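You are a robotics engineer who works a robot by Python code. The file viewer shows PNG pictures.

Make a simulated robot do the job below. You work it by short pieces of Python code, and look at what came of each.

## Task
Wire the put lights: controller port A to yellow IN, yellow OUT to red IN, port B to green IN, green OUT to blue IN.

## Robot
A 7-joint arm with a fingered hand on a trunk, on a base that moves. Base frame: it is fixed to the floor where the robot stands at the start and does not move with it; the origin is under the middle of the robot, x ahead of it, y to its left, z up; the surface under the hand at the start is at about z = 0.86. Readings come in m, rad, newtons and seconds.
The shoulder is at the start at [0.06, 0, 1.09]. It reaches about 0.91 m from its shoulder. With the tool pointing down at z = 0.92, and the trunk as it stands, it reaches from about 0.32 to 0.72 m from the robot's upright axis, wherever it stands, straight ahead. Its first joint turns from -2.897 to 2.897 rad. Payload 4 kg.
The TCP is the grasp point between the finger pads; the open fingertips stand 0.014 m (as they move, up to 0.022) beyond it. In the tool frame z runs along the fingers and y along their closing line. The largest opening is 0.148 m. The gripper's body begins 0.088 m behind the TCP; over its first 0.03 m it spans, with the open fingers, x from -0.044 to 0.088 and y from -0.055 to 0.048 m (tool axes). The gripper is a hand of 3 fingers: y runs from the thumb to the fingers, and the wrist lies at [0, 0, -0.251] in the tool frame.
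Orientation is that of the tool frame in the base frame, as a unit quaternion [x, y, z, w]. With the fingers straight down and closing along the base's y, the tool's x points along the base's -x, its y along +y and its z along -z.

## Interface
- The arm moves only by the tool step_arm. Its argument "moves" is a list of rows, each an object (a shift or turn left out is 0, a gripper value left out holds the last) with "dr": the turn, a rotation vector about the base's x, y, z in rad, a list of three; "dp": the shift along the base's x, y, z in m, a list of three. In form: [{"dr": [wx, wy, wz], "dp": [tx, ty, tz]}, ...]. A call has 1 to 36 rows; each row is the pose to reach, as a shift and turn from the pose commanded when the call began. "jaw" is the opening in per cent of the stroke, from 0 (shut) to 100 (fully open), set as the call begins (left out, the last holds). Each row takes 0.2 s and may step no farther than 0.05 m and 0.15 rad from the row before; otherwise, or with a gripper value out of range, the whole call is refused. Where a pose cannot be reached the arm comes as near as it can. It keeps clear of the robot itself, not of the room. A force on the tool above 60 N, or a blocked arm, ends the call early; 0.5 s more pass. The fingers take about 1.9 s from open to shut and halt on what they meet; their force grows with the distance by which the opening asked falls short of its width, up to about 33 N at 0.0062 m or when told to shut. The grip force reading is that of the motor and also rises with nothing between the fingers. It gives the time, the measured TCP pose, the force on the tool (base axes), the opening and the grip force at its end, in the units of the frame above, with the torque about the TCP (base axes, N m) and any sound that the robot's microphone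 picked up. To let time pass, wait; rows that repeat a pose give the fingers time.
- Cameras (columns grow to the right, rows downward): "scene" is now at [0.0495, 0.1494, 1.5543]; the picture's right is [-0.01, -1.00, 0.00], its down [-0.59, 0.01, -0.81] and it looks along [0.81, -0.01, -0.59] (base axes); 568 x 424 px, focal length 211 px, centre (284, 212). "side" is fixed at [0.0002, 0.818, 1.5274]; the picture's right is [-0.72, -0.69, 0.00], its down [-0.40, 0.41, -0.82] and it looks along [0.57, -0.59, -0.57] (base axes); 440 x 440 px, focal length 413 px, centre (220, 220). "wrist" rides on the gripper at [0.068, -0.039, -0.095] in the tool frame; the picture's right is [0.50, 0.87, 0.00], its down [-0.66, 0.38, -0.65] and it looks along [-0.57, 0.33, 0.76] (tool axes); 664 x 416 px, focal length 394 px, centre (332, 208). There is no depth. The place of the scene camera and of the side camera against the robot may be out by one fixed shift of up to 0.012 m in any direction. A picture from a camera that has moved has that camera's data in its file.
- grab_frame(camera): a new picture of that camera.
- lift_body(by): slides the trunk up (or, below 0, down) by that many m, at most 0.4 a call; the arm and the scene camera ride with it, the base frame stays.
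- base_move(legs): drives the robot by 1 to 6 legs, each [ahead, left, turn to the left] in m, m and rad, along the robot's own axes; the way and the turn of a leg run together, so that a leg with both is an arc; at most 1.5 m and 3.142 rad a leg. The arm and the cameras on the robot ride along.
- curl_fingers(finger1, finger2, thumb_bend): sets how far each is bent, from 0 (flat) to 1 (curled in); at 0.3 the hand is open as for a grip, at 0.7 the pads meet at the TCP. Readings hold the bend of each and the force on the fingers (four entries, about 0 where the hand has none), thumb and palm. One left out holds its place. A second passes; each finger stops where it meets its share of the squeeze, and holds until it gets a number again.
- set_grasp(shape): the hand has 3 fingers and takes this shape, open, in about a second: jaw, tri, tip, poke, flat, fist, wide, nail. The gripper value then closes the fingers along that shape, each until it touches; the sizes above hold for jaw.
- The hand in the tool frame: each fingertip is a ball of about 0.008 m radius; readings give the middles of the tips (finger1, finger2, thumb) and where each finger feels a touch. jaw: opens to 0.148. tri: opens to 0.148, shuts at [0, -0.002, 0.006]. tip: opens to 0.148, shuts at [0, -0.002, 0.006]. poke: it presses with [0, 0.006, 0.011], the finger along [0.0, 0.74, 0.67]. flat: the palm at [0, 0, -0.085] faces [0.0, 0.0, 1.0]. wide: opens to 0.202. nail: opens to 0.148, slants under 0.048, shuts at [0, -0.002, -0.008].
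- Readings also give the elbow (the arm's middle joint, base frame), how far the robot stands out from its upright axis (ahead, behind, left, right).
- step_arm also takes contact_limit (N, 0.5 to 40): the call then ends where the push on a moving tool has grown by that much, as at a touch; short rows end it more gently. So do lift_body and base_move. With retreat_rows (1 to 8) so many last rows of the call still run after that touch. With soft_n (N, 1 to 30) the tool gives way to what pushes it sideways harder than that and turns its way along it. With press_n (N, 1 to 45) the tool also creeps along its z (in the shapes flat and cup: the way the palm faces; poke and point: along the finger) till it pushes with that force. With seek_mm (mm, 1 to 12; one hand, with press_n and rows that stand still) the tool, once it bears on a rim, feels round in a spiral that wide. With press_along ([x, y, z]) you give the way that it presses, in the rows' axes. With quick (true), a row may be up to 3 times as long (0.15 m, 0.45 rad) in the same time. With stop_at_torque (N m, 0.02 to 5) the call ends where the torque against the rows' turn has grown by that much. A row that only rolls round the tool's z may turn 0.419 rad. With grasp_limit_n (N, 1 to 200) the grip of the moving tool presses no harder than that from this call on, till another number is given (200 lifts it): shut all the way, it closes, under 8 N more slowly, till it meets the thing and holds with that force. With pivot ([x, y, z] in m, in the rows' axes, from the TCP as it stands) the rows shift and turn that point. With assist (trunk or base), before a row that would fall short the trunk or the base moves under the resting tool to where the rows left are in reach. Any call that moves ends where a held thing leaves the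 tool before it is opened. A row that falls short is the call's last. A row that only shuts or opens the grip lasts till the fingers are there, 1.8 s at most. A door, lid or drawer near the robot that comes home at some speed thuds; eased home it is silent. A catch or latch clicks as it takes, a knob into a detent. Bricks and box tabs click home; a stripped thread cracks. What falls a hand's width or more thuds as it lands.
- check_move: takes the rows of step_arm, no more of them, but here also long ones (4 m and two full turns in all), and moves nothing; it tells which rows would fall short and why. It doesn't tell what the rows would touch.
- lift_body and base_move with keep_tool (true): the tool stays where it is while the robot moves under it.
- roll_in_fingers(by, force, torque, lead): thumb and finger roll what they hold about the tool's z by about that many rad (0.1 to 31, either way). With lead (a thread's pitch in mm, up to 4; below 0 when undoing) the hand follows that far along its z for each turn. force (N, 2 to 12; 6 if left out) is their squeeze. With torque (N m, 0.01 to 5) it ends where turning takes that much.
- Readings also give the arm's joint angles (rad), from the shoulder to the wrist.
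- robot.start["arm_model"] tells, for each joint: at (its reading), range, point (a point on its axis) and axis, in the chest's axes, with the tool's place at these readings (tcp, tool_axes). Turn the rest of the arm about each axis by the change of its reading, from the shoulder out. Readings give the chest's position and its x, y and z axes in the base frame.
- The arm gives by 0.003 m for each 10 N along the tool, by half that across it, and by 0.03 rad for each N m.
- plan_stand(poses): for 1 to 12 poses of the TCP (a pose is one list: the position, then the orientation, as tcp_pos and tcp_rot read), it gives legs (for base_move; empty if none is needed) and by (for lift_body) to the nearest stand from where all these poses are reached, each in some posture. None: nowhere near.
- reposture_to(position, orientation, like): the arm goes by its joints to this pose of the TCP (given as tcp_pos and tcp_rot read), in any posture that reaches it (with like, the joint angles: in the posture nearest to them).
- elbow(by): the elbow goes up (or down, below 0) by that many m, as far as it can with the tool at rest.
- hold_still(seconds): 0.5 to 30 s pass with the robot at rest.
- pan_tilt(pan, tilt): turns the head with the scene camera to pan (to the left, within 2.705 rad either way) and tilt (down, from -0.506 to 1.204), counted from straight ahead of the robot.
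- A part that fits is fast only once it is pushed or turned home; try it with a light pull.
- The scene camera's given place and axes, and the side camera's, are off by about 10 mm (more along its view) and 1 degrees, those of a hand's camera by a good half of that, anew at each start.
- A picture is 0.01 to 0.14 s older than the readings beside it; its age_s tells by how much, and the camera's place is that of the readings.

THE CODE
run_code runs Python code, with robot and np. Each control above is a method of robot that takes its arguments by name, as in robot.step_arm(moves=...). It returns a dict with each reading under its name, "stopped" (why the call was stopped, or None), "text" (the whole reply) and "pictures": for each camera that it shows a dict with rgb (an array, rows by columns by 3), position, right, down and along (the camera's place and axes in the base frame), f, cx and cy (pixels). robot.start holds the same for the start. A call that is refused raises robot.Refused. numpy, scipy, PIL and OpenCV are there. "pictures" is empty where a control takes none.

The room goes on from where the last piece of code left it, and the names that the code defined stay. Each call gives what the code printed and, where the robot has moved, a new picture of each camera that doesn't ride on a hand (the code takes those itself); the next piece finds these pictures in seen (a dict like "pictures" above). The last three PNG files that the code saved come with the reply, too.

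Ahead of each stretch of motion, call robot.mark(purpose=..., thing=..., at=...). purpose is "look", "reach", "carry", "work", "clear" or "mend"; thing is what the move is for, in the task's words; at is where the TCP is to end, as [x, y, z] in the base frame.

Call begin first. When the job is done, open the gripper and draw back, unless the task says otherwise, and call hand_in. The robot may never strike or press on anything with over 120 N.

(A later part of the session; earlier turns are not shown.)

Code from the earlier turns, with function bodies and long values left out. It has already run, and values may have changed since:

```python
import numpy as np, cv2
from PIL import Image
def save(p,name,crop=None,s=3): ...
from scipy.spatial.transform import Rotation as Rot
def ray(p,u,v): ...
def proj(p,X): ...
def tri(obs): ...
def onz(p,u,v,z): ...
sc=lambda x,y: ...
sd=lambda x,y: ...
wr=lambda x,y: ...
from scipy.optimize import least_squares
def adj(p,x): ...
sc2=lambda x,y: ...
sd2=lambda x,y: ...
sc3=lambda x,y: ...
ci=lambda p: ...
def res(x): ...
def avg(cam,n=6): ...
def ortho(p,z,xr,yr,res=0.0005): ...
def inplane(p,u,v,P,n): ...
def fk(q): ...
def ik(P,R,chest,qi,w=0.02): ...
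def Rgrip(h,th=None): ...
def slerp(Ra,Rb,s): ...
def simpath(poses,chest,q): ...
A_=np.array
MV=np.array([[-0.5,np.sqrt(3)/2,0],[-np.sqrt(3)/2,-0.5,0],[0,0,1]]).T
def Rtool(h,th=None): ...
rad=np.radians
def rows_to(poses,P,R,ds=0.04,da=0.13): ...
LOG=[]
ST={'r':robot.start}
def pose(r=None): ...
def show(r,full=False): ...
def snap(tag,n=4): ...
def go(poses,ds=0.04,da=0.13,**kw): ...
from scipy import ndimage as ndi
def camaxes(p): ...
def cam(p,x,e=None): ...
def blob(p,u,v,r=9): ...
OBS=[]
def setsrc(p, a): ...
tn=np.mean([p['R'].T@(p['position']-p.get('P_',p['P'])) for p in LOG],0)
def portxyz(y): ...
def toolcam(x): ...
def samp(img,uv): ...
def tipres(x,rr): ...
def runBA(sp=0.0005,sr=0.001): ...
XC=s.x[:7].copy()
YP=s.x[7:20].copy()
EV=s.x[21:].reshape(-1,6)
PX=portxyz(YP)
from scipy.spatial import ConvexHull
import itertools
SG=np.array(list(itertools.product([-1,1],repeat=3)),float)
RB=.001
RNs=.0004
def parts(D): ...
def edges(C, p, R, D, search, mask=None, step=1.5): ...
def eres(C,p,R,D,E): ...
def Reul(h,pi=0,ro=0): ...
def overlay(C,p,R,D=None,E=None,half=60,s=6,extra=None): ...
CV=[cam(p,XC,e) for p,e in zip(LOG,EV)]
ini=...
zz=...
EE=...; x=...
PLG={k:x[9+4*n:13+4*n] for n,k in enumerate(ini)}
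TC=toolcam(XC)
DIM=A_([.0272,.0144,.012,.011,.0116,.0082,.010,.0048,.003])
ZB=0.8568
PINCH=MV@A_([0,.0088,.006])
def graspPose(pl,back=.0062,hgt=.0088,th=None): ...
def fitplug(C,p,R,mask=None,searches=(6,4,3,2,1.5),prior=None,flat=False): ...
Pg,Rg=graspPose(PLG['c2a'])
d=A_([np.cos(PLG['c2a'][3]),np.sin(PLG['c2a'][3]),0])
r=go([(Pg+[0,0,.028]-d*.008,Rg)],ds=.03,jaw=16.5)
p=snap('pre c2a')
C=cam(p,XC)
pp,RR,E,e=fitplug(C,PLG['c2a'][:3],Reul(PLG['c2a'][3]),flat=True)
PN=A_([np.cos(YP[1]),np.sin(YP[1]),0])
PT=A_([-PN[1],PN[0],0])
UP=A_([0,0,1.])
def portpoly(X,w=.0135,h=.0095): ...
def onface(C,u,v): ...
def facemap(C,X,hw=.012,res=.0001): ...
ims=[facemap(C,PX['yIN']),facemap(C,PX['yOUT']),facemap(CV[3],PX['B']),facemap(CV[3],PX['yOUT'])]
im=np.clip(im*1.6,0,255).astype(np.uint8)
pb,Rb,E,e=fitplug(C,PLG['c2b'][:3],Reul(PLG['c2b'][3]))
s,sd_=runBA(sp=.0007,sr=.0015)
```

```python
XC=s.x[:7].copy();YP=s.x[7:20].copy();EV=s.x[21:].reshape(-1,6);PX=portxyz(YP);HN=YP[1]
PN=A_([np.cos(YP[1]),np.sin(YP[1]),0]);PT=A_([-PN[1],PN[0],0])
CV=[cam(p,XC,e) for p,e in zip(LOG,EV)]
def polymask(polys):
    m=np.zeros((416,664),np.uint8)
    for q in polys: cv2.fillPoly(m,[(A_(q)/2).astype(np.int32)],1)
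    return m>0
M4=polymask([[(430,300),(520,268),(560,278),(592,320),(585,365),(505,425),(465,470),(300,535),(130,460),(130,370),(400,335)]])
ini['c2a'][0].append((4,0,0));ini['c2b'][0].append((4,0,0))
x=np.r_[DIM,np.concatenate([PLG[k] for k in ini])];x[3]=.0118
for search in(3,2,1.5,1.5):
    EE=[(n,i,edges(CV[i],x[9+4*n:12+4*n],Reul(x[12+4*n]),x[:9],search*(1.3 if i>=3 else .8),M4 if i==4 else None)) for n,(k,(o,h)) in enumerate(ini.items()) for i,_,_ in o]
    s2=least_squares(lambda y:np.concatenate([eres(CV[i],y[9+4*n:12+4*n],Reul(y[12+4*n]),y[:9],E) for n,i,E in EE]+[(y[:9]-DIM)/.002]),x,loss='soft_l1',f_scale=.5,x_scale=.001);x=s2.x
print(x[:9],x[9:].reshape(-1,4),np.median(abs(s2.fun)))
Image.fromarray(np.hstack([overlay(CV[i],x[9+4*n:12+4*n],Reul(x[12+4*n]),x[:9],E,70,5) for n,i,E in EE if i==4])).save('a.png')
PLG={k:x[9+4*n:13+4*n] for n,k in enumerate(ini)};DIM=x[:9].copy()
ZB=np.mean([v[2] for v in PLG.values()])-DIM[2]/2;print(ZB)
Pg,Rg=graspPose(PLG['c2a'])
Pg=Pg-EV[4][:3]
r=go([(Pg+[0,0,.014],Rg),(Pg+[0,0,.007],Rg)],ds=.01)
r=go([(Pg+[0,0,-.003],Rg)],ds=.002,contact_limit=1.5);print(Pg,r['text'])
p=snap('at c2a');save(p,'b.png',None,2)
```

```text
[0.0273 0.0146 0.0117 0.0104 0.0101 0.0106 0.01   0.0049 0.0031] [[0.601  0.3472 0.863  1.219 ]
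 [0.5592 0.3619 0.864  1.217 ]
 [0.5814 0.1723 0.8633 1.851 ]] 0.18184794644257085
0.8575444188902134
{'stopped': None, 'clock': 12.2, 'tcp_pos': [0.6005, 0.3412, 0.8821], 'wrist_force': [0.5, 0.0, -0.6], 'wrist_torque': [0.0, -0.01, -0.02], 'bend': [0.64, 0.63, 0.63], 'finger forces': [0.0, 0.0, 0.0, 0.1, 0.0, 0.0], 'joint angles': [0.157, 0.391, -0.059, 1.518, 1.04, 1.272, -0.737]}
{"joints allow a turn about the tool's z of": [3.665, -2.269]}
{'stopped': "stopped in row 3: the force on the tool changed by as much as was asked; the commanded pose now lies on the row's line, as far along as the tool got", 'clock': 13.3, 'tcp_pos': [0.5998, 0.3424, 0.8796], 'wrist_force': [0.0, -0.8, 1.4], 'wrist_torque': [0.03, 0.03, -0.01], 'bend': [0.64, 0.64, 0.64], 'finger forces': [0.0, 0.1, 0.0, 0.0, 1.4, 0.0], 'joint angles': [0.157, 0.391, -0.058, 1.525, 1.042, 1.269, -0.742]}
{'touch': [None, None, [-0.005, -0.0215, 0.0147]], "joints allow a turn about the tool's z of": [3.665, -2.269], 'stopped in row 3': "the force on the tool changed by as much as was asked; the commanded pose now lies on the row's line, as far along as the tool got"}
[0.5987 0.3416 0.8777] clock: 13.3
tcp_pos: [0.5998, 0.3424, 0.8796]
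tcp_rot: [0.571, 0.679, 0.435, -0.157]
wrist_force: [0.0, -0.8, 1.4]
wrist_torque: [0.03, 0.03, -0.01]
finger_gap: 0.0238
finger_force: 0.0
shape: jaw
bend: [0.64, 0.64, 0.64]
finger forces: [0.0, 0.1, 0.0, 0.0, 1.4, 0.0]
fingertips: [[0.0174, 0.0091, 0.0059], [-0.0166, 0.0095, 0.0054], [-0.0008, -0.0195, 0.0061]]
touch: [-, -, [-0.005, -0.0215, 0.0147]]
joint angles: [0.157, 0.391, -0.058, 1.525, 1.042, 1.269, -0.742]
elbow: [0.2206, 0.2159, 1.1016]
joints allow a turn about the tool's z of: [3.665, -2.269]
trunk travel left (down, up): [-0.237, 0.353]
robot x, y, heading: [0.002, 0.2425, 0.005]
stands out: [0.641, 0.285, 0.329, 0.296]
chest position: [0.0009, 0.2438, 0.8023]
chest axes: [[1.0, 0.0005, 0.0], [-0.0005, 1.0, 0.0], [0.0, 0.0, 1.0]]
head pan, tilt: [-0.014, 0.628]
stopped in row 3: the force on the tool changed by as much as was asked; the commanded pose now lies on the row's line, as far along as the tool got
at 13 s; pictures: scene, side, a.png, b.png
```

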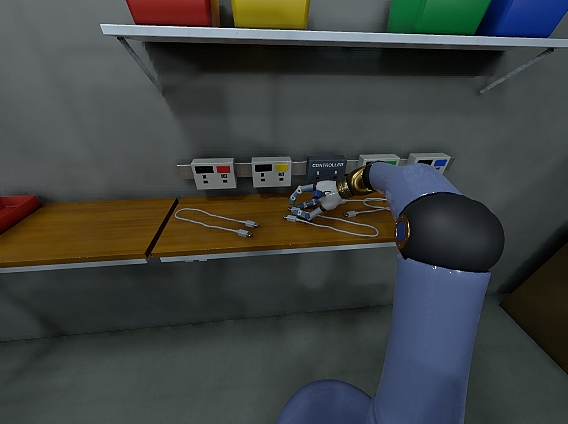

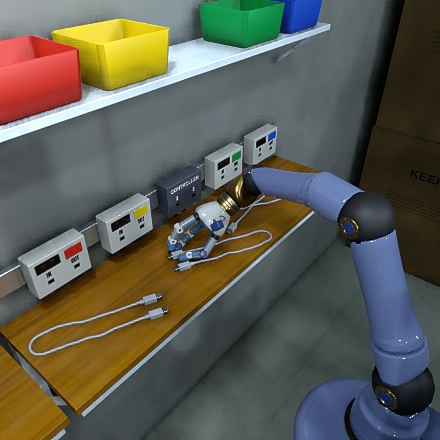

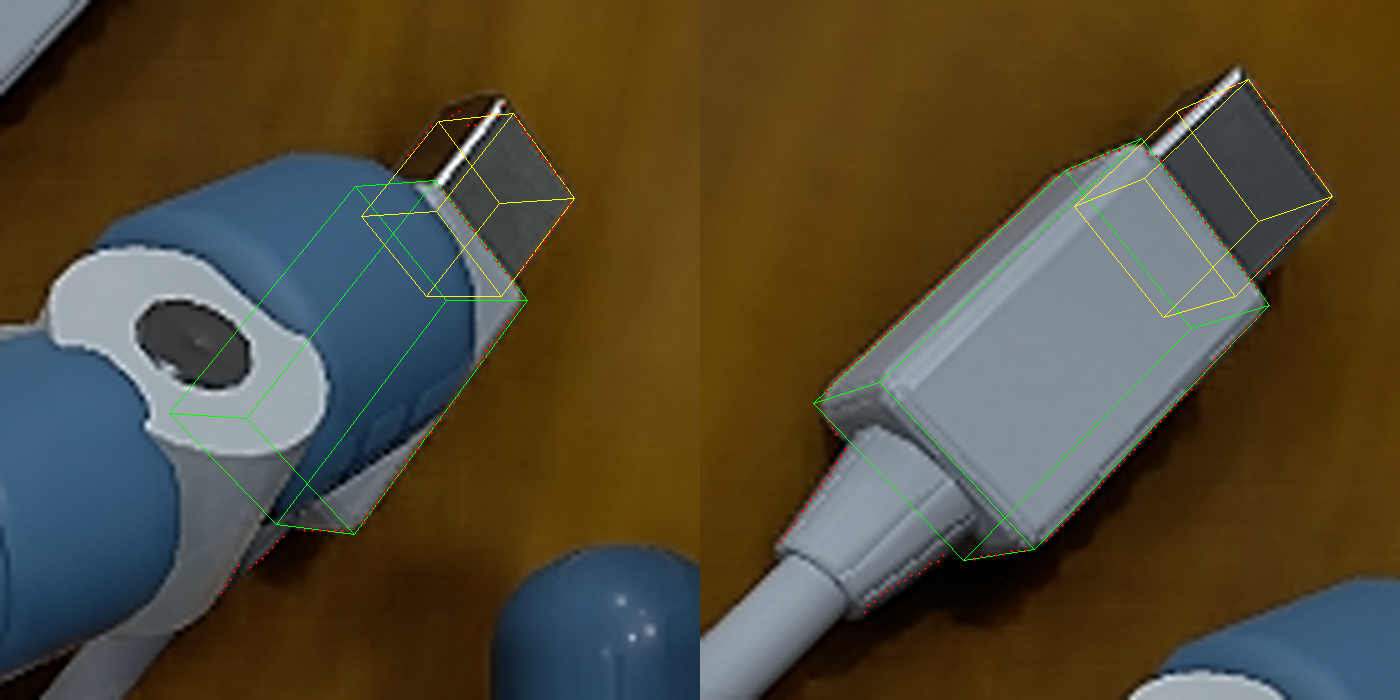

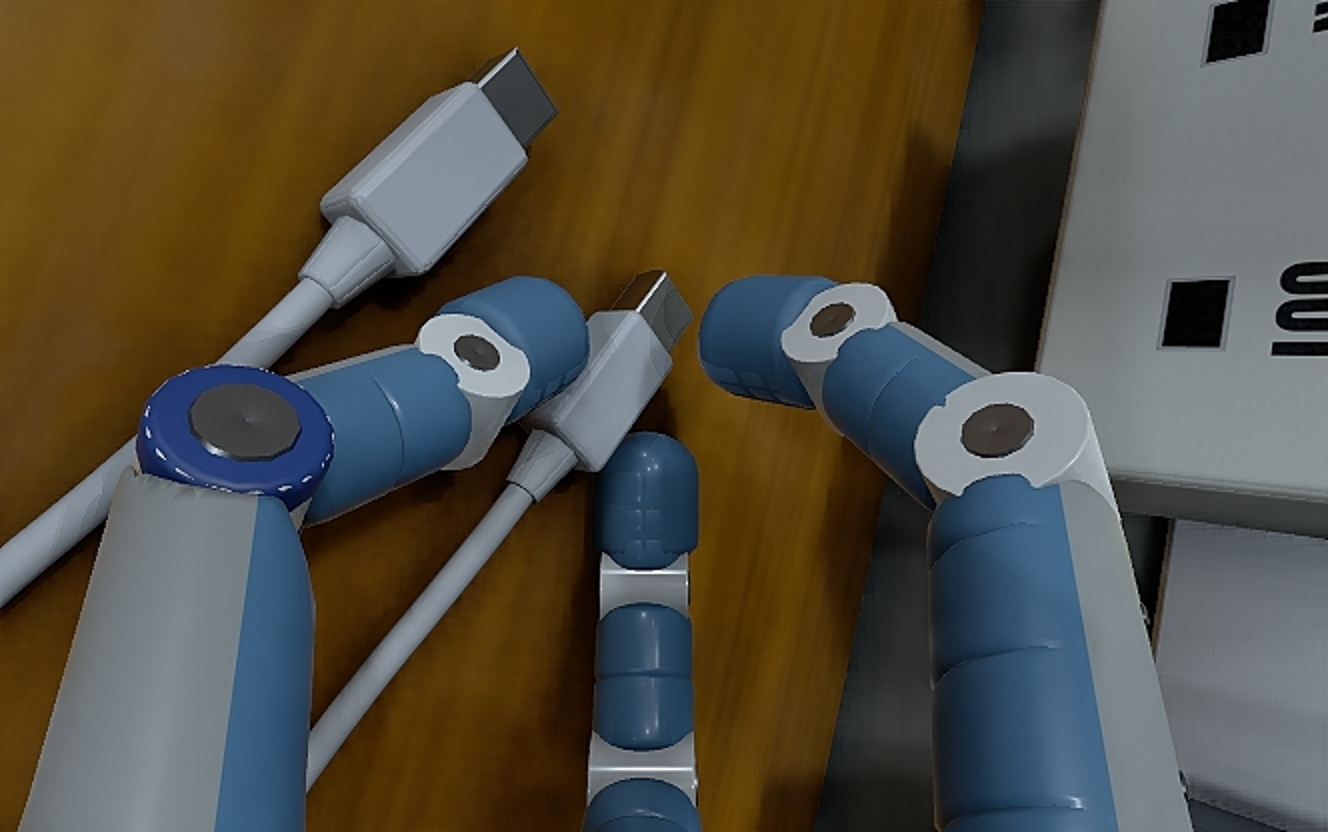

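```python
save(p,'a.png',(145,10,295,160),7);save(p,'b.png',(240,120,360,260),8)
```

```text
at 13 s; pictures: a.png, b.png
```

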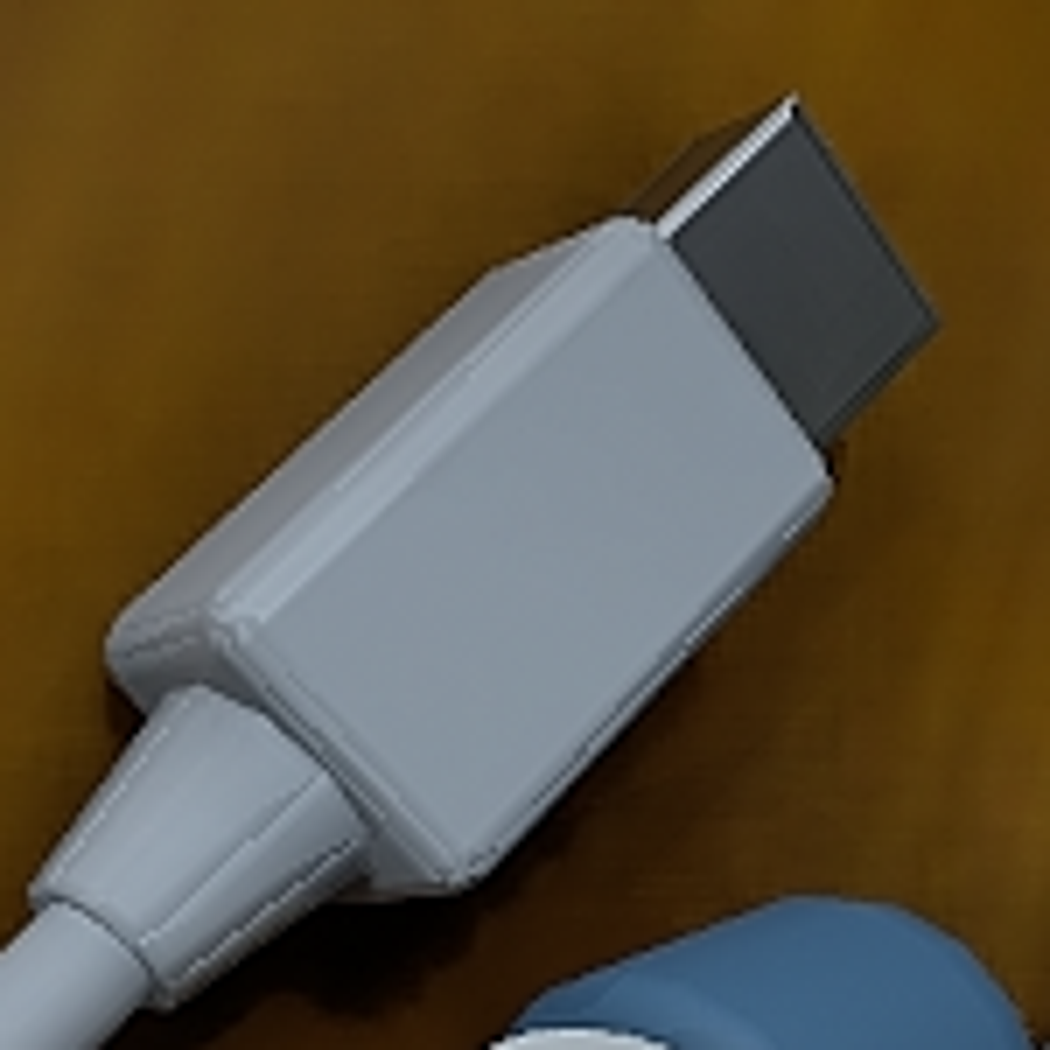

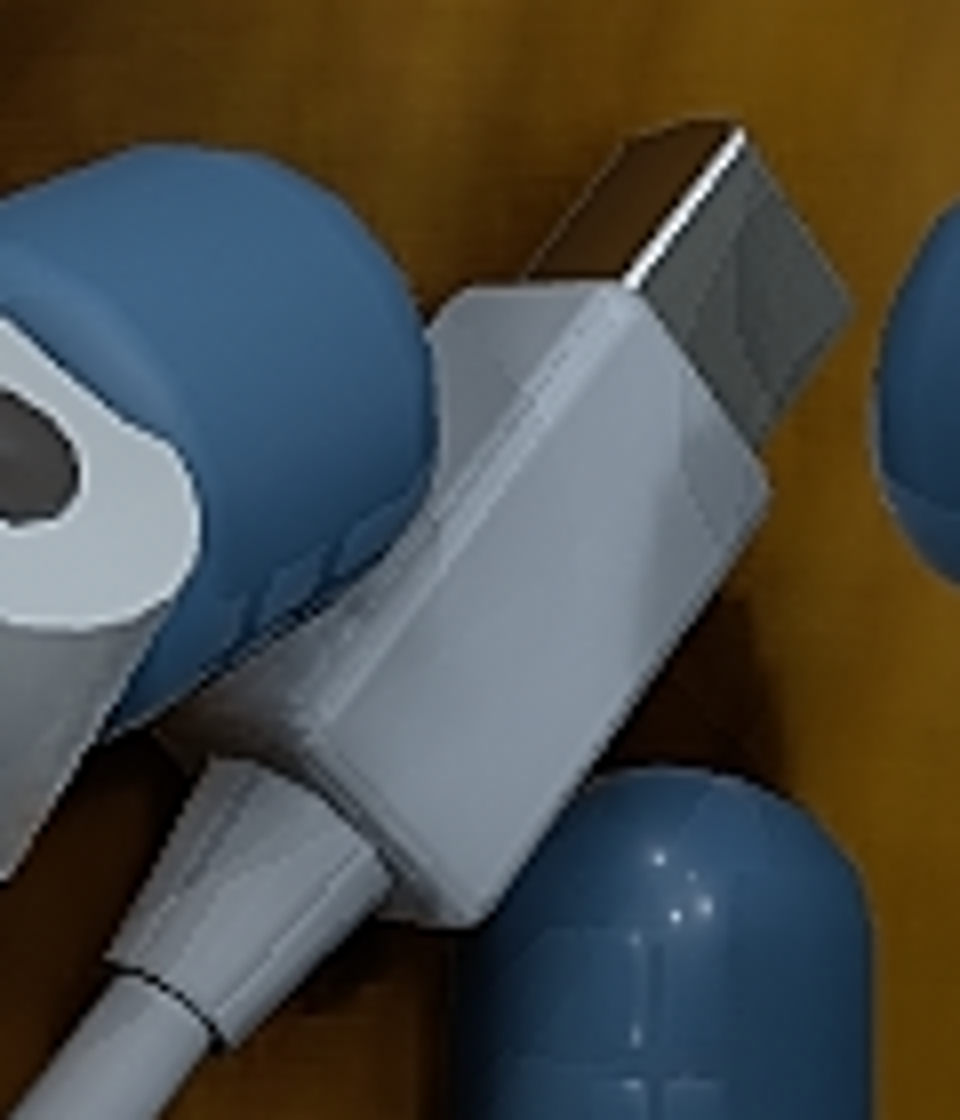

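```python
C=cam(p,XC)
M5=polymask([[(430,300),(520,268),(565,278),(594,320),(588,368),(520,425),(465,472),(300,535),(130,460),(130,370),(400,335)],[(600,470),(625,432),(700,432),(700,600),(596,600)]])
ca=lambda x,y:A_([145+x/7,10+y/7]);cb=lambda x,y:A_([240+x/8,120+y/8])
cor={'c2b':[ca(795,96),ca(940,322),ca(700,143)],'c2a':[cb(742,127),cb(855,303),cb(625,142)]}
def nosec(D): return A_([[D[0]/2+D[3],a*(D[4]/2-.00012),b*(D[5]/2-.00012)] for a,b in((1,1),(-1,1),(1,-1))])
DIM[3:6]=[.012,.0117,.008];RB=.0013
x=np.r_[DIM,PLG['c2a'],PLG['c2b']]
for search in(7,4,3,2,2):
    EE=[edges(C,x[9+4*n:12+4*n],Reul(x[12+4*n]),x[:9],search,M5) for n in(0,1)];EE=[E[E[:,0]!=1] for E in EE]
    s2=least_squares(lambda y:np.concatenate([eres(C,y[9+4*n:12+4*n],Reul(y[12+4*n]),y[:9],E) for n,E in enumerate(EE)]+[3*(proj(C,y[9+4*n:12+4*n]+nosec(y[:9])@Reul(y[12+4*n]).T)-cor[k]).ravel() for n,k in enumerate(('c2a','c2b'))]+[(y[:9]-DIM)/.001,[(y[0]-.0273)/.00003,(y[11]-y[15])/.0001]]),x,loss='soft_l1',f_scale=1,x_scale=.001);x=s2.x
print(x[:9],x[9:].reshape(-1,4),np.median(abs(s2.fun)))
Image.fromarray(np.hstack([overlay(C,x[9+4*n:12+4*n],Reul(x[12+4*n]),x[:9],E,75,5) for n,E in enumerate(EE)])).save('a.png')
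P,R=pose();Rp=Reul(x[12])
for t in([0,-.0203,.006],[-.0176,.0101,.006]): print('tip in plug frame',Rp.T@(P+R@A_(t)-x[9:12]))
```

```text
[0.0273 0.0147 0.0126 0.0112 0.0114 0.0081 0.01   0.0049 0.0032] [[0.6024 0.3468 0.8631 1.2149]
 [0.5594 0.3625 0.8632 1.2184]] 0.13999917367917813
tip in plug frame [-0.006   0.0184  0.0047]
tip in plug frame [-0.0059 -0.0167  0.0047]
at 13 s; pictures: a.png
```

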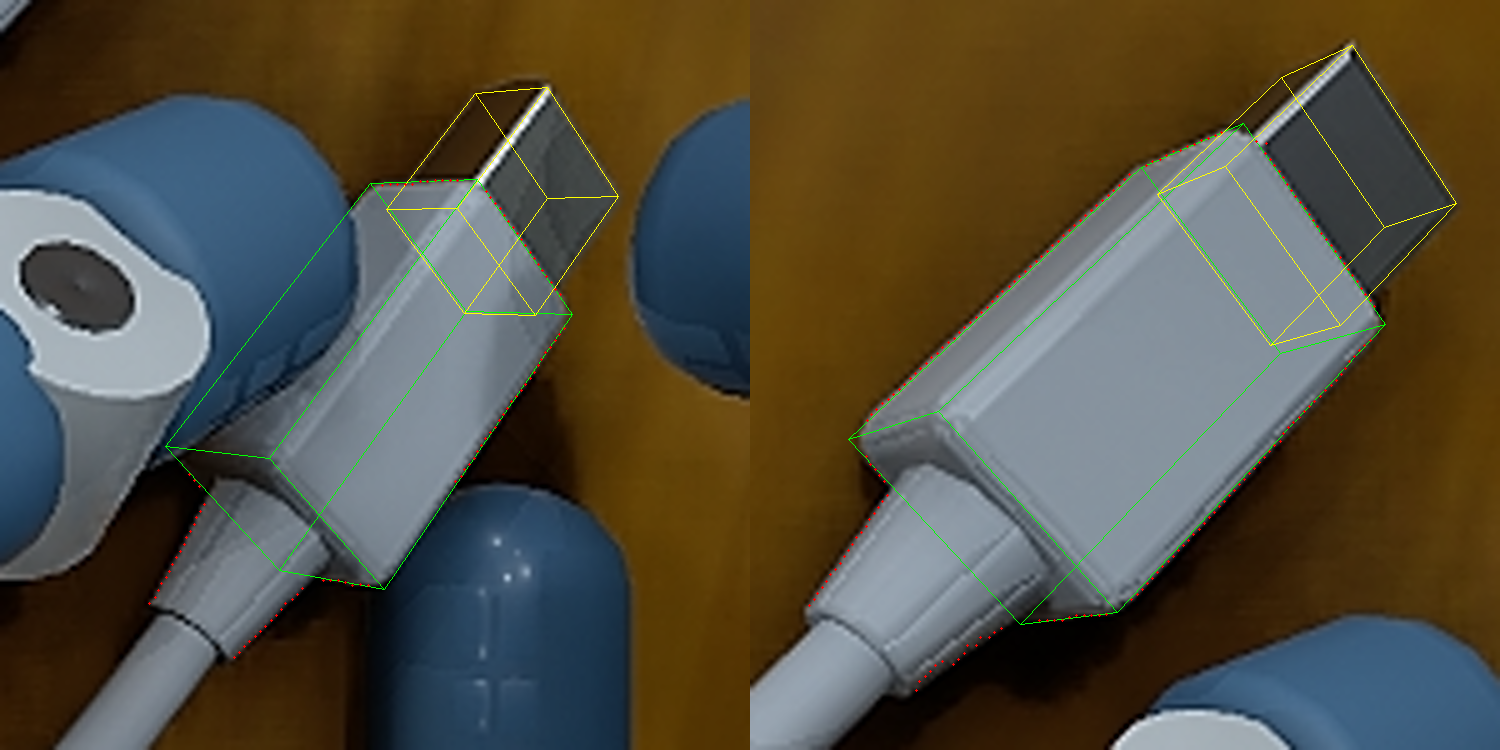

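```python
DIM=x[:9].copy();ZB=x[11]-DIM[2]/2;PLG['c2b']=x[13:17].copy()
Z={'dp':[0,0,0],'dr':[0,0,0]}
r=robot.step_arm(moves=[Z]*5,jaw=0,grasp_limit_n=3,press_n=3,press_along=[0,0,-1]);show(r,True)
p=snap('shut c2a');save(p,'a.png',(200,100,460,300),5)
```

```text
clock: 16.1
tcp_pos: [0.6006, 0.3422, 0.8793]
tcp_rot: [0.571, 0.678, 0.435, -0.157]
wrist_force: [-0.1, 0.0, 3.6]
mean force: [-0.19, 0.46, 2.98]
wrist_torque: [0.01, 0.05, 0.03]
finger_gap: 0.0115
finger_force: 3.3
shape: jaw
bend: [0.71, 0.66, 0.66]
finger forces: [0.9, 3.7, 0.0, 0.0, 4.7, 0.0]
fingertips: [[0.005, 0.0034, 0.0044], [-0.0138, 0.0093, 0.0065], [0.0, -0.0143, 0.0059]]
touch: [[0.0003, -0.0002, 0.0073], [-0.0105, 0.0034, 0.0051], [-0.0027, -0.0106, 0.0075]]
joint angles: [0.157, 0.393, -0.058, 1.531, 1.045, 1.264, -0.749]
elbow: [0.2232, 0.2192, 1.0985]
joints allow a turn about the tool's z of: [3.84, -2.269]
trunk travel left (down, up): [-0.237, 0.353]
robot x, y, heading: [0.002, 0.2425, 0.005]
stands out: [0.64, 0.285, 0.329, 0.296]
chest position: [0.0008, 0.2439, 0.8023]
chest axes: [[1.0, 0.0006, 0.0001], [-0.0006, 1.0, -0.0001], [-0.0001, 0.0001, 1.0]]
head pan, tilt: [-0.014, 0.628]
at 16 s; pictures: scene, side, a.png
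```

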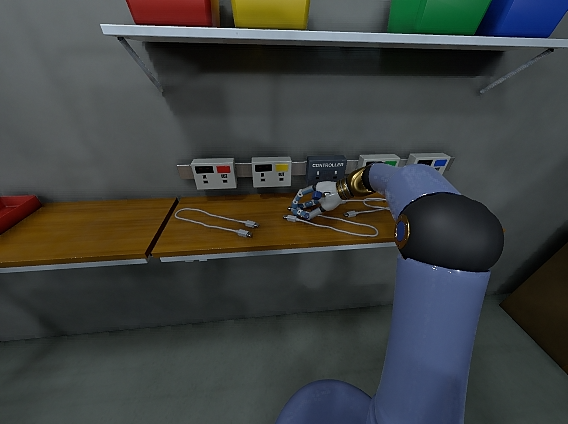

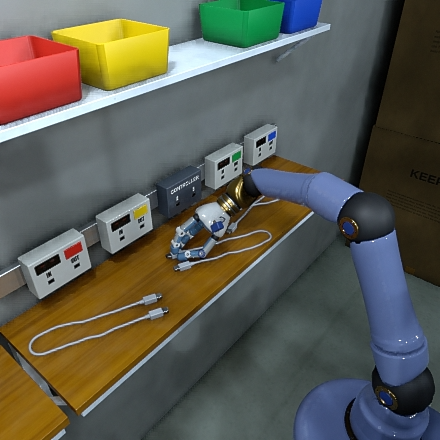

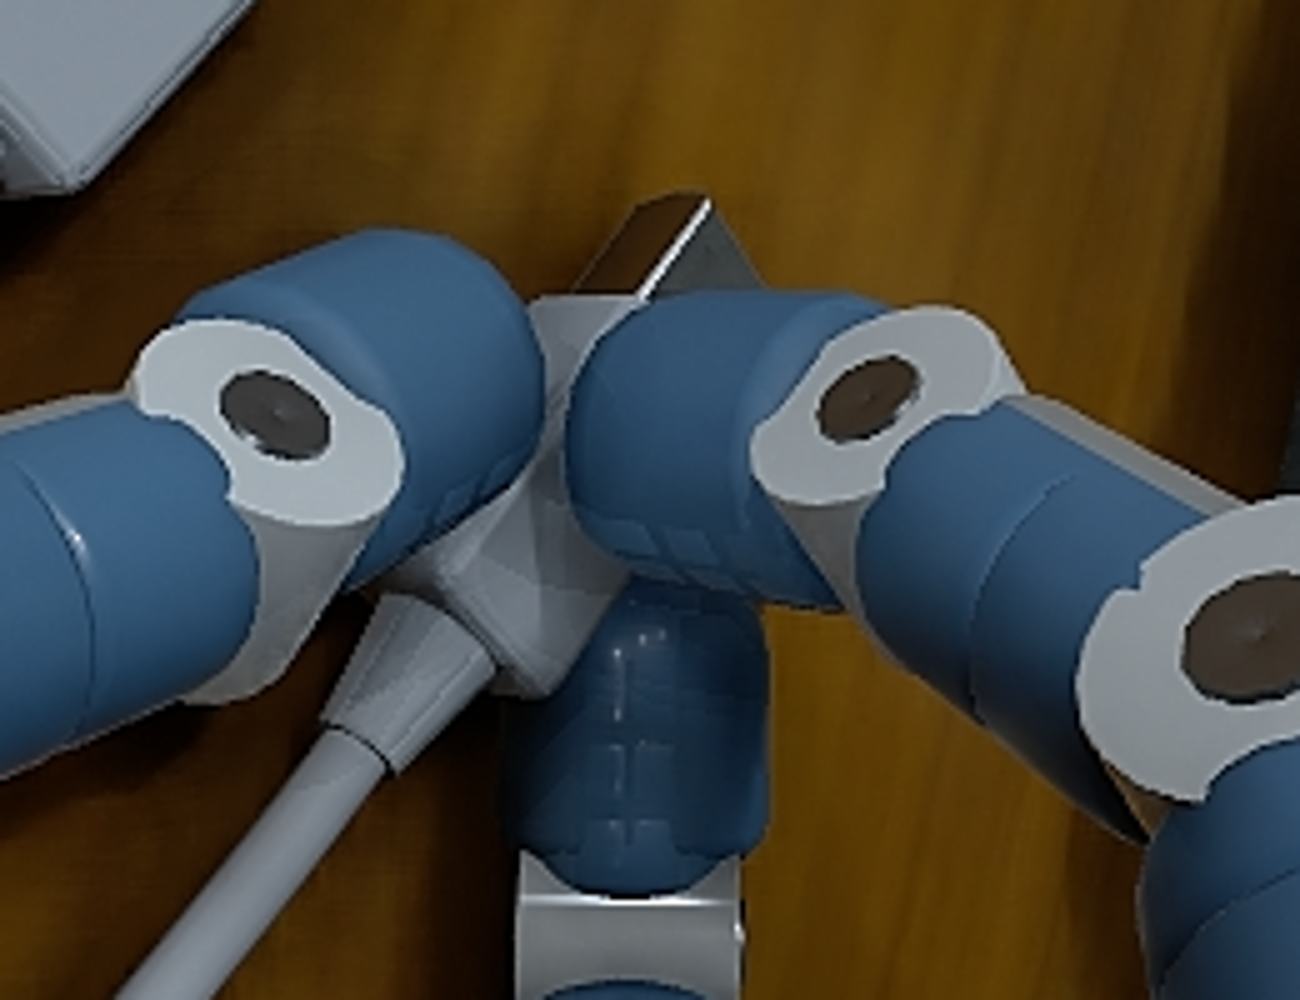

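```python
r=robot.curl_fingers(finger1=0.68,finger2=0.72,thumb_bend=0.72);show(r);print(r['fingertips'],r['finger_force'])
r=robot.step_arm(moves=[Z]*2,grasp_limit_n=15);show(r);print(r['fingertips'],r['finger_force'])
p=snap('firm c2a');save(p,'a.png',(200,100,460,300),5)
```

```text
{'stopped': None, 'clock': 17.0, 'tcp_pos': [0.6005, 0.342, 0.8795], 'wrist_force': [-0.7, -0.4, 3.8], 'wrist_torque': [0.02, 0.04, -0.01], 'bend': [0.7, 0.65, 0.67], 'finger forces': [0.0, 2.2, 0.0, 0.1, 3.9, 0.1], 'joint angles': [0.157, 0.393, -0.058, 1.531, 1.045, 1.264, -0.749]}
{'mean force': [-0.62, 0.29, 3.09], 'touch': [None, [-0.0118, 0.0053, 0.0075], [-0.0042, -0.0121, 0.01]]}
[[0.0073, 0.0038, 0.0052], [-0.0141, 0.0096, 0.0073], [0.0, -0.0143, 0.0059]] 2.7
{'stopped': None, 'clock': 17.6, 'tcp_pos': [0.6005, 0.3419, 0.8795], 'wrist_force': [-1.5, 0.4, 3.1], 'wrist_torque': [0.02, 0.01, -0.01], 'bend': [0.69, 0.65, 0.67], 'finger forces': [0.0, 2.3, 0.0, 0.0, 3.7, 0.0], 'joint angles': [0.157, 0.393, -0.058, 1.531, 1.045, 1.264, -0.749]}
{'mean force': [-0.51, -0.08, 3.19], 'touch': [None, [-0.0124, 0.0054, 0.0077], [-0.004, -0.0108, 0.0097]], "joints allow a turn about the tool's z of": [3.84, -2.269]}
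[[0.009, 0.0046, 0.0051], [-0.0141, 0.0096, 0.0073], [0.0, -0.0143, 0.0059]] 3.1
at 18 s; pictures: scene, side, a.png
```

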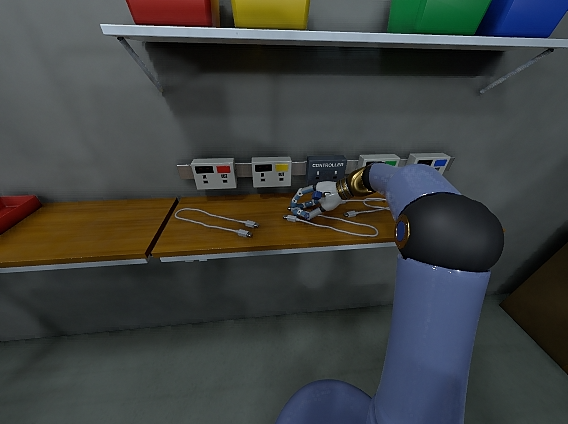

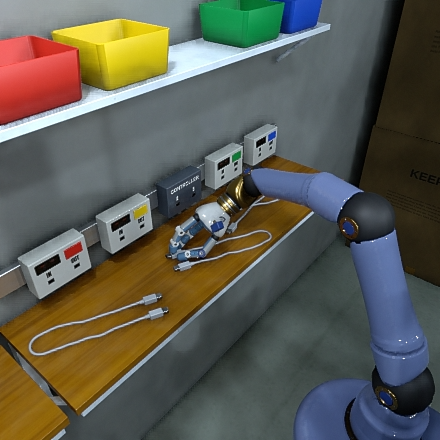

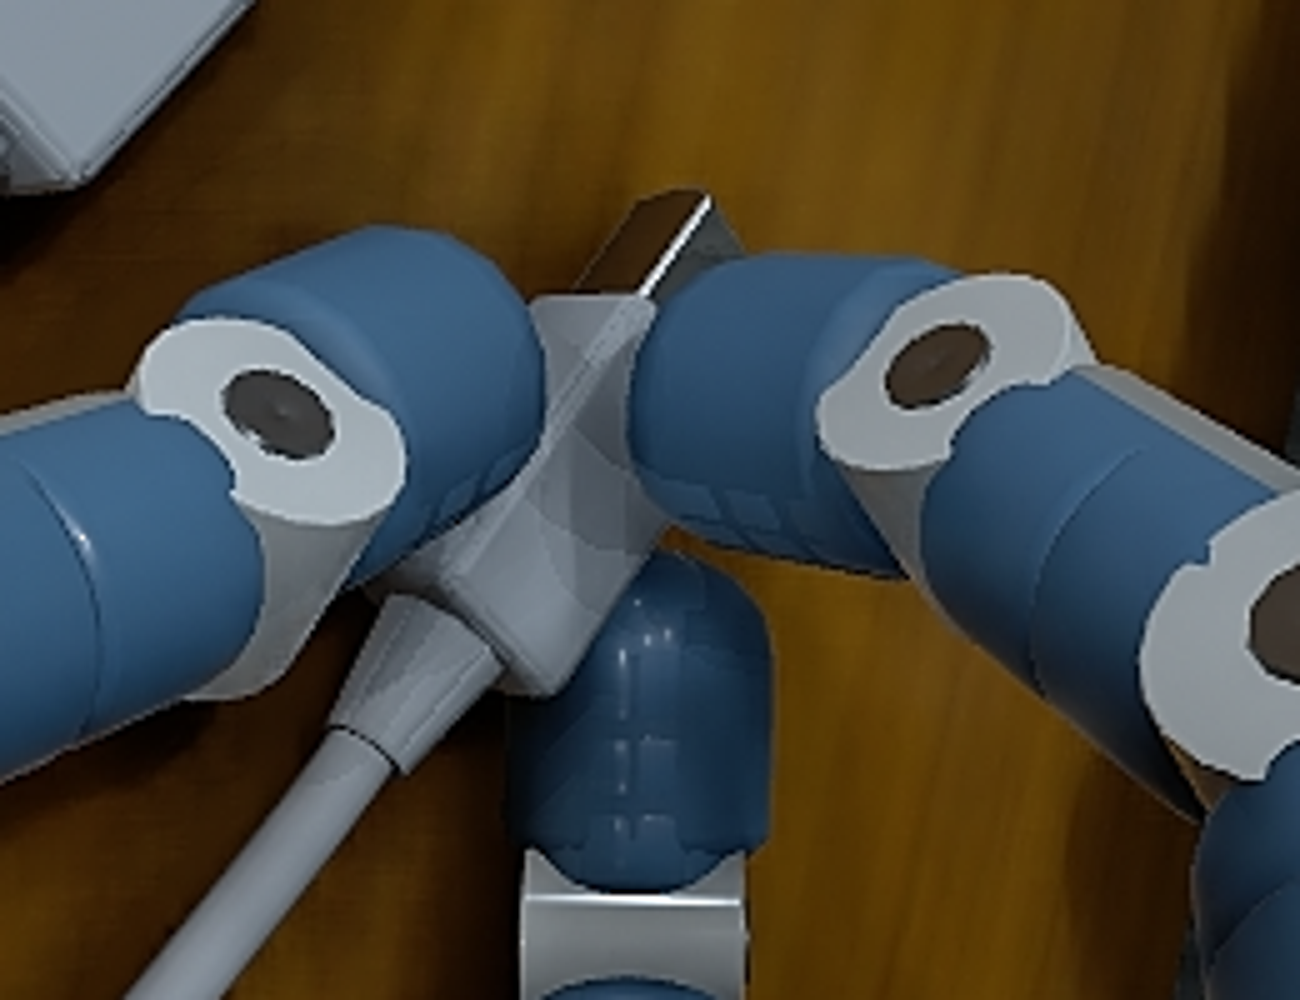

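```python
def fingermask(p,grow=2):
    im=p['rgb'].astype(float);g=ndi.gaussian_filter((im[...,2]-im[...,0])/(im.sum(2)+20),0.7)
    m=ndi.binary_opening(g>0.135,iterations=2)
    return ndi.binary_dilation(m,iterations=grow)
C=cam(p,XC);M=fingermask(p)|polymask([[(430,320),(520,320),(565,385),(520,470),(300,535),(130,460),(130,370)]])
pp,RR,E,e=fitplug(C,x[9:12],Reul(x[12]),M,(4,3,2,1.5),prior=A_([.003,.003,.0003,.05,.02,.05]));print(pp,Rot.from_matrix(RR).as_euler('ZYX'),e)
P,R=pose()
im=overlay(C,pp,RR,E=E,half=75,s=7)
c=proj(C,pp);x0,y0=int(c[0]-75),int(c[1]-75)
for t in ST['r']['fingertips']:
    X=P+R@A_(t);print('tip in plug frame',RR.T@(X-pp));u=proj(C,X);cv2.circle(im,tuple(((u-[x0,y0])*7).astype(int).tolist()),int(7*.008*C['f']/((X-C['position'])@C['along'])),(255,255,255),1)
for t in ST['r']['touch']:
    if t: print('touch in plug frame',RR.T@(P+R@A_(t)-pp))
Image.fromarray(im).save('a.png')
Sb=avg('side',8);save(Sb,'b.png',(155,205,235,280),12)
Cb=avg('scene',8);save(Cb,'c.png',(275,175,345,235),14)
```

```text
[0.6029 0.3461 0.863 ] [ 1.1235  0.005  -0.035 ] 0.5527090176495326
tip in plug frame [0.005  0.001  0.0219]
tip in plug frame [-0.0016 -0.015   0.0057]
tip in plug frame [-0.0052  0.0125  0.0077]
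touch in plug frame [-0.0021 -0.0105  0.0051]
touch in plug frame [-0.0026  0.0078  0.0039]
at 18 s; pictures: a.png, b.png, c.png
```

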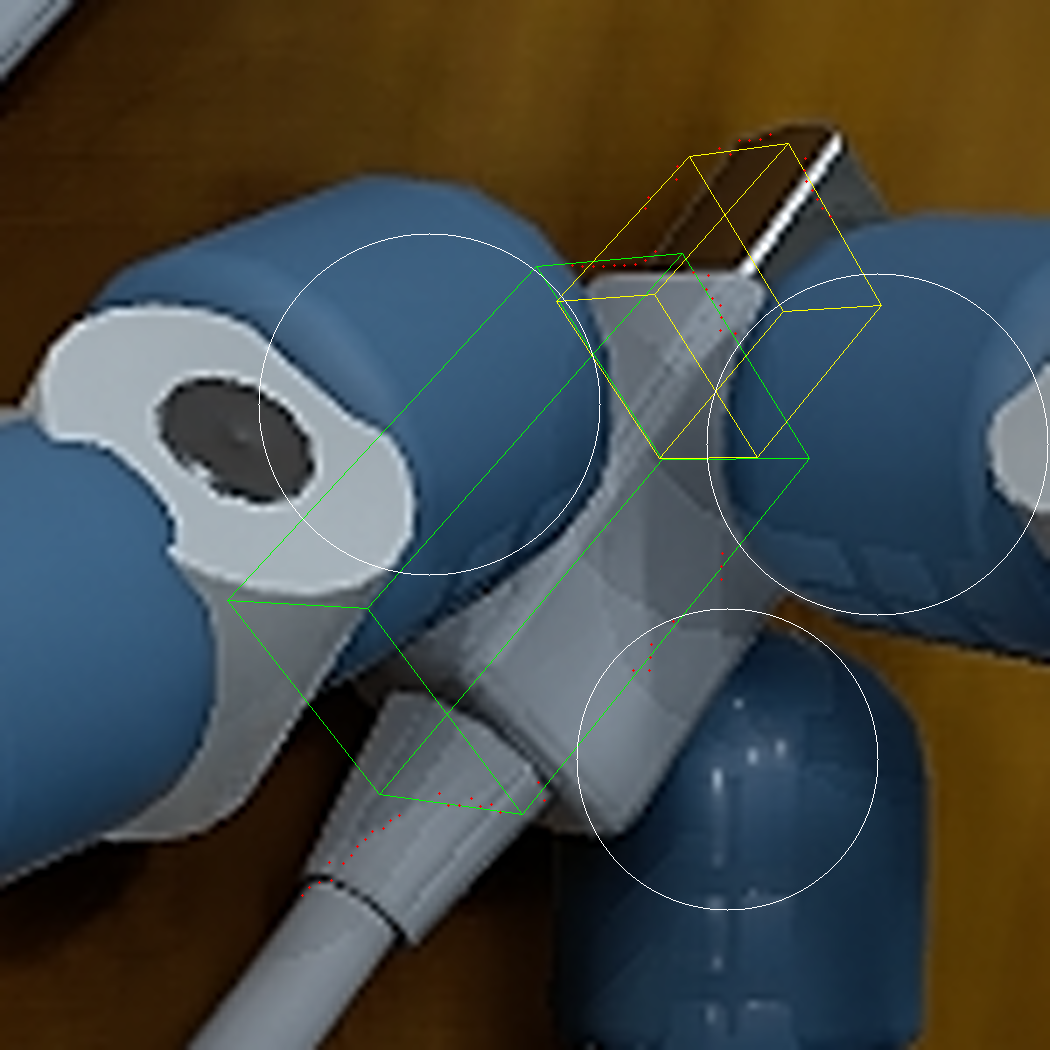

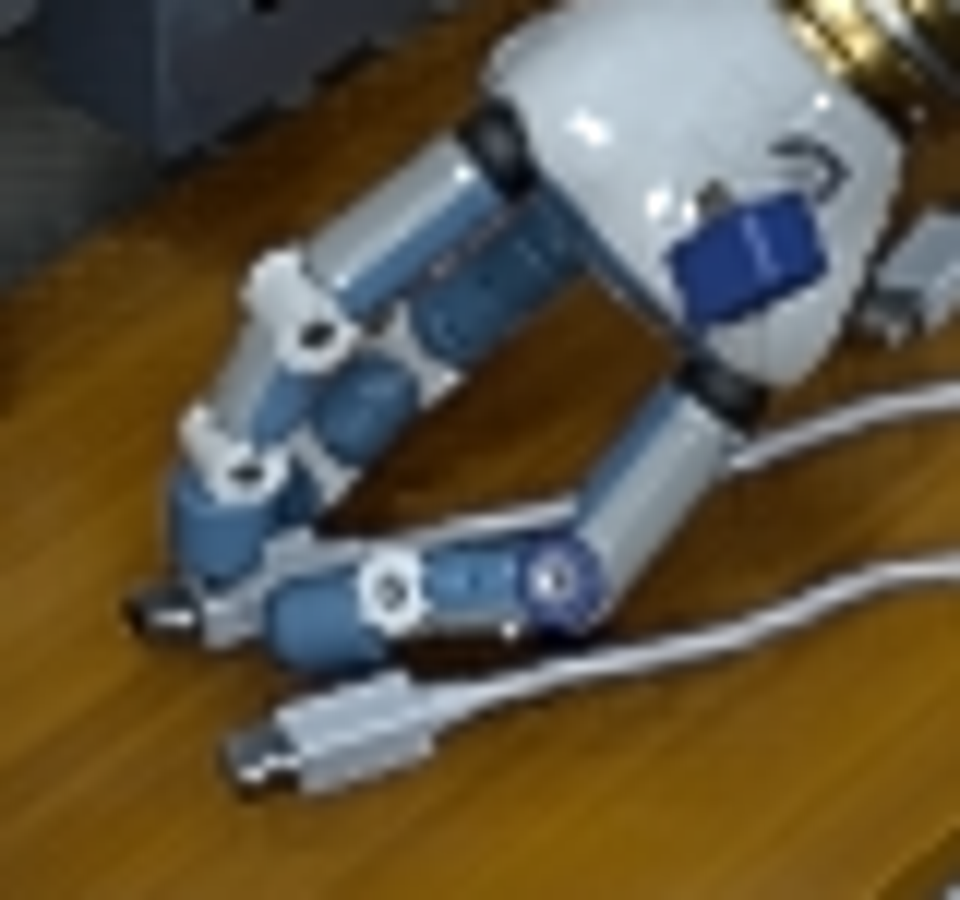

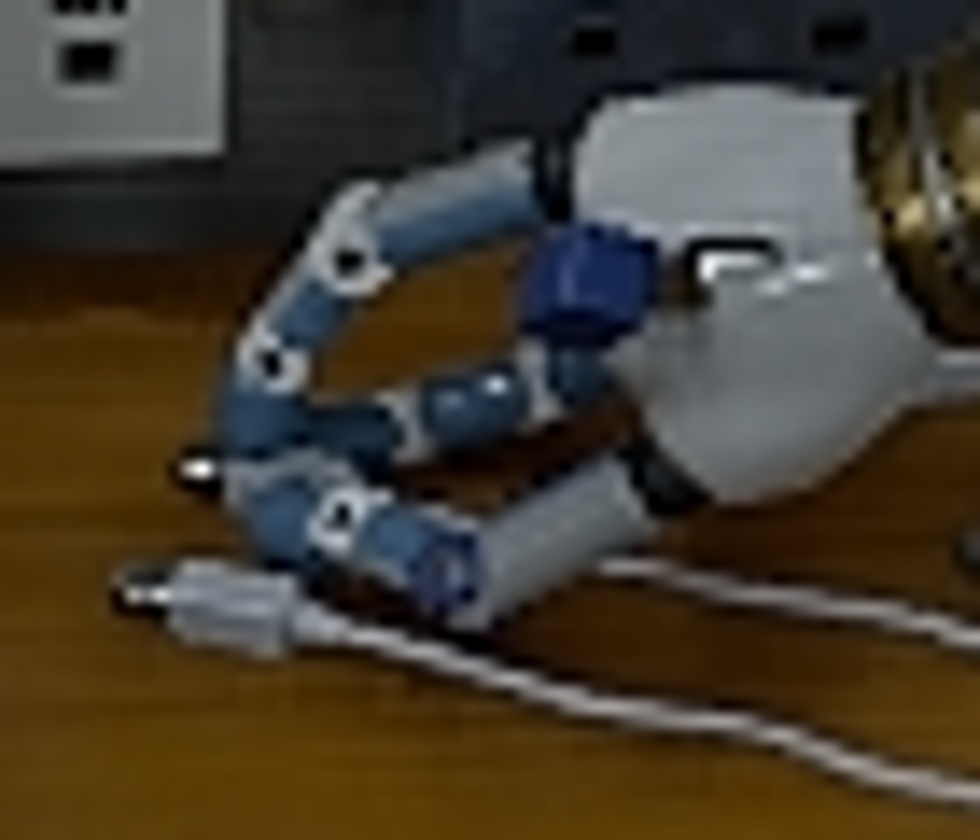

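```python
def keypts(D=None):
    L,W,H,Ln,Wn,Hn,Lb=(DIM if D is None else D)[:7];K={};c=.0005
    for a,sa in(('f',1),('r',-1)):
        for b,sb in(('t',1),('b',-1)):
            for e,se in(('l',1),('r',-1)):
                K[a+b+e]=A_([sa*(L/2-c),se*(W/2-c),sb*(H/2-c)])
                if a=='f': K['n'+b+e]=A_([L/2+Ln,se*(Wn/2-.00012),sb*(Hn/2-.00012)])
    K['boot']=A_([-L/2-Lb,0,0]);K['c']=np.zeros(3);K['nose']=A_([L/2+Ln,0,0]);return K
def fitboth(C,p0,R0_,pts,mask=None,searches=(3,2,1.5),sg=None,nose=True):
    K=keypts();Xk=A_([K[k] for k in pts]);U=A_(list(pts.values()));wk=A_([[3 if k[0]=='n' else 1] for k in pts])
    F=lambda y:(p0+y[:3],R0_@Rot.from_rotvec(y[3:]).as_matrix())
    sg=A_([.01,.01,.01,.3,.3,.3]) if sg is None else A_(sg)
    kr=lambda y:((proj(C,F(y)[0]+Xk@F(y)[1].T)-U)*wk).ravel()
    x=least_squares(lambda y:np.r_[kr(y),y/sg],np.zeros(6),x_scale=[.001]*3+[.05]*3).x;E=None
    for se in searches:
        E=edges(C,*F(x),DIM,se,mask)
        if not nose: E=E[E[:,0]!=1]
        s=least_squares(lambda y:np.r_[eres(C,*F(y),DIM,E),kr(y),y/sg],x,loss='soft_l1',f_scale=.6,x_scale=[.001]*3+[.05]*3);x=s.x
    return (*F(x),E,np.round(kr(x).reshape(-1,2)/wk,1).tolist())
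c5=lambda x,y:(200+x/5,100+y/5)
kp={'ntl':c5(712,197),'nbl':c5(640,203),'fbl':c5(537,298),'ftl':c5(648,298),'rtl':c5(432,575),'rtr':c5(555,693)}
pp,RR,E,e=fitboth(C,x[9:12],Reul(x[12]),kp,M,sg=[.005,.005,.0003,.05,.02,.2]);print(pp,Rot.from_matrix(RR).as_euler('ZYX'),e)
Image.fromarray(overlay(C,pp,RR,E=E,half=75,s=7)).save('a.png')
for t in ST['r']['fingertips']: print('tip in plug frame',RR.T@(P+R@A_(t)-pp))
for t in ST['r']['touch']:
    if t: print('touch in plug frame',RR.T@(P+R@A_(t)-pp))
```

```text
[0.6076 0.3469 0.864 ] [ 1.2463 -0.0317 -0.0112] [[-0.2, 0.1], [0.1, -0.3], [0.1, -0.1], [-1.5, -0.3], [1.9, 0.7], [-0.3, 1.1]]
tip in plug frame [0.0037 0.0052 0.0208]
tip in plug frame [-0.0055 -0.0103  0.0053]
tip in plug frame [-0.0057  0.0175  0.0066]
touch in plug frame [-0.0054 -0.0058  0.0046]
touch in plug frame [-0.0038  0.0124  0.0029]
at 18 s; pictures: a.png
```

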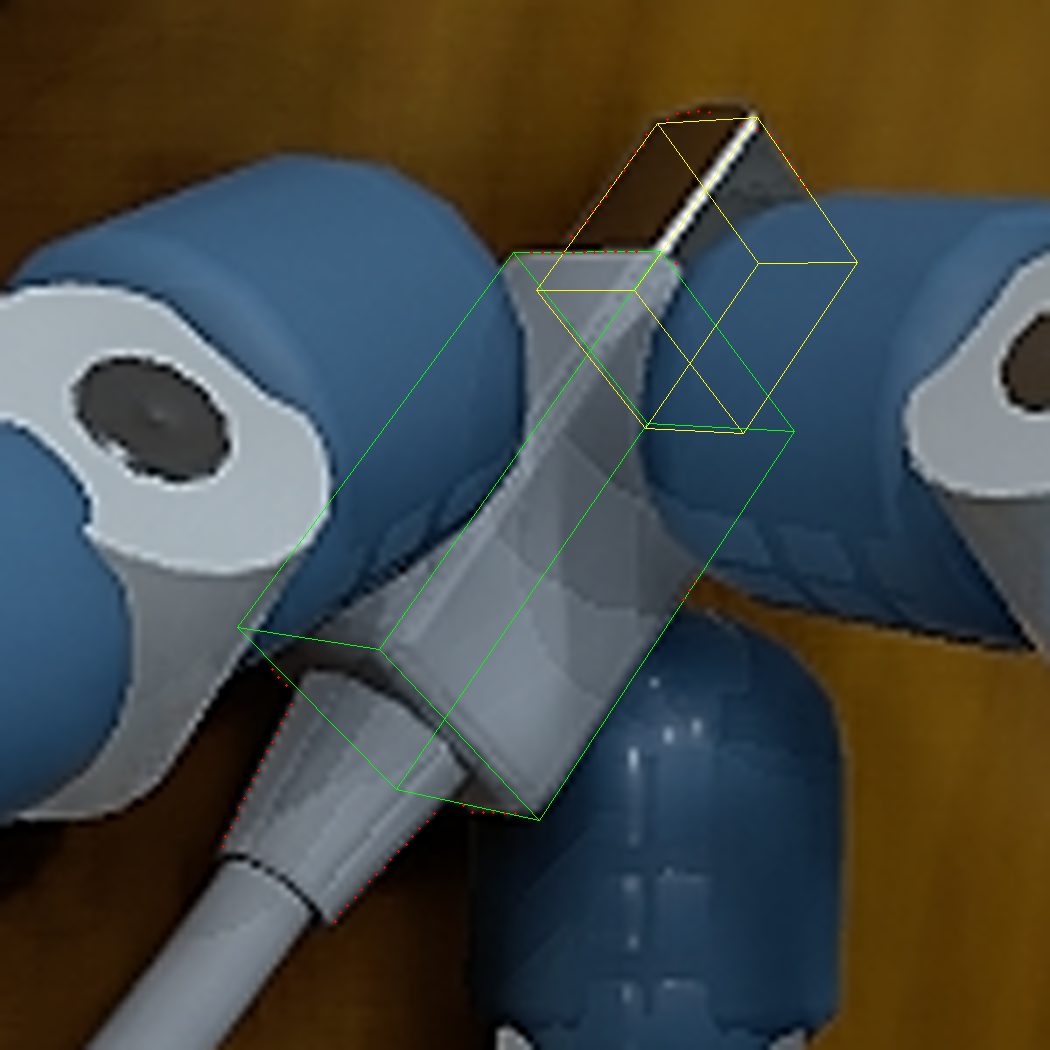

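```python
for sg in([.02,.02,.02,.3,.3,.3],[.02,.02,.02,.01,.01,.3]):
    pp,RR,E,e=fitboth(C,x[9:12],Reul(x[12]),kp,M,sg=sg);print(pp,Rot.from_matrix(RR).as_euler('ZYX'),e)
    for t in ST['r']['fingertips']: print('tip in plug frame',RR.T@(P+R@A_(t)-pp))
pb,Rb,E2,e=fitplug(C,PLG['c2b'][:3],Reul(PLG['c2b'][3]),M,flat=True);print(pb,PLG['c2b'],e)
a=LOG[-3]['rgb'].astype(float);b=LOG[-1]['rgb'].astype(float)
save(((a+b)/2).astype(np.uint8),'a.png',(130,10,400,330),4)
save(LOG[-1],'b.png',None,2)
```

```text
[0.6072 0.3467 0.8645] [ 1.2404 -0.0247 -0.0142] [[-0.1, -0.0], [0.0, -0.2], [0.1, -0.1], [-1.4, -0.5], [1.9, 0.4], [-0.2, 1.2]]
tip in plug frame [0.0037 0.0048 0.0203]
tip in plug frame [-0.0052 -0.0107  0.0047]
tip in plug frame [-0.0055  0.0171  0.0061]
[0.6069 0.3466 0.8648] [ 1.2329 -0.013  -0.0017] [[0.0, 0.1], [-0.1, -0.1], [-0.0, -0.2], [-1.0, -0.6], [2.4, 0.1], [-0.0, 1.2]]
tip in plug frame [0.0036 0.0048 0.02  ]
tip in plug frame [-0.005  -0.0109  0.0045]
tip in plug frame [-0.0056  0.0169  0.0055]
[0.5602 0.3619 0.8654] [0.5594 0.3625 0.8632 1.2184] 0.12962509853245674
at 18 s; pictures: a.png, b.png
```

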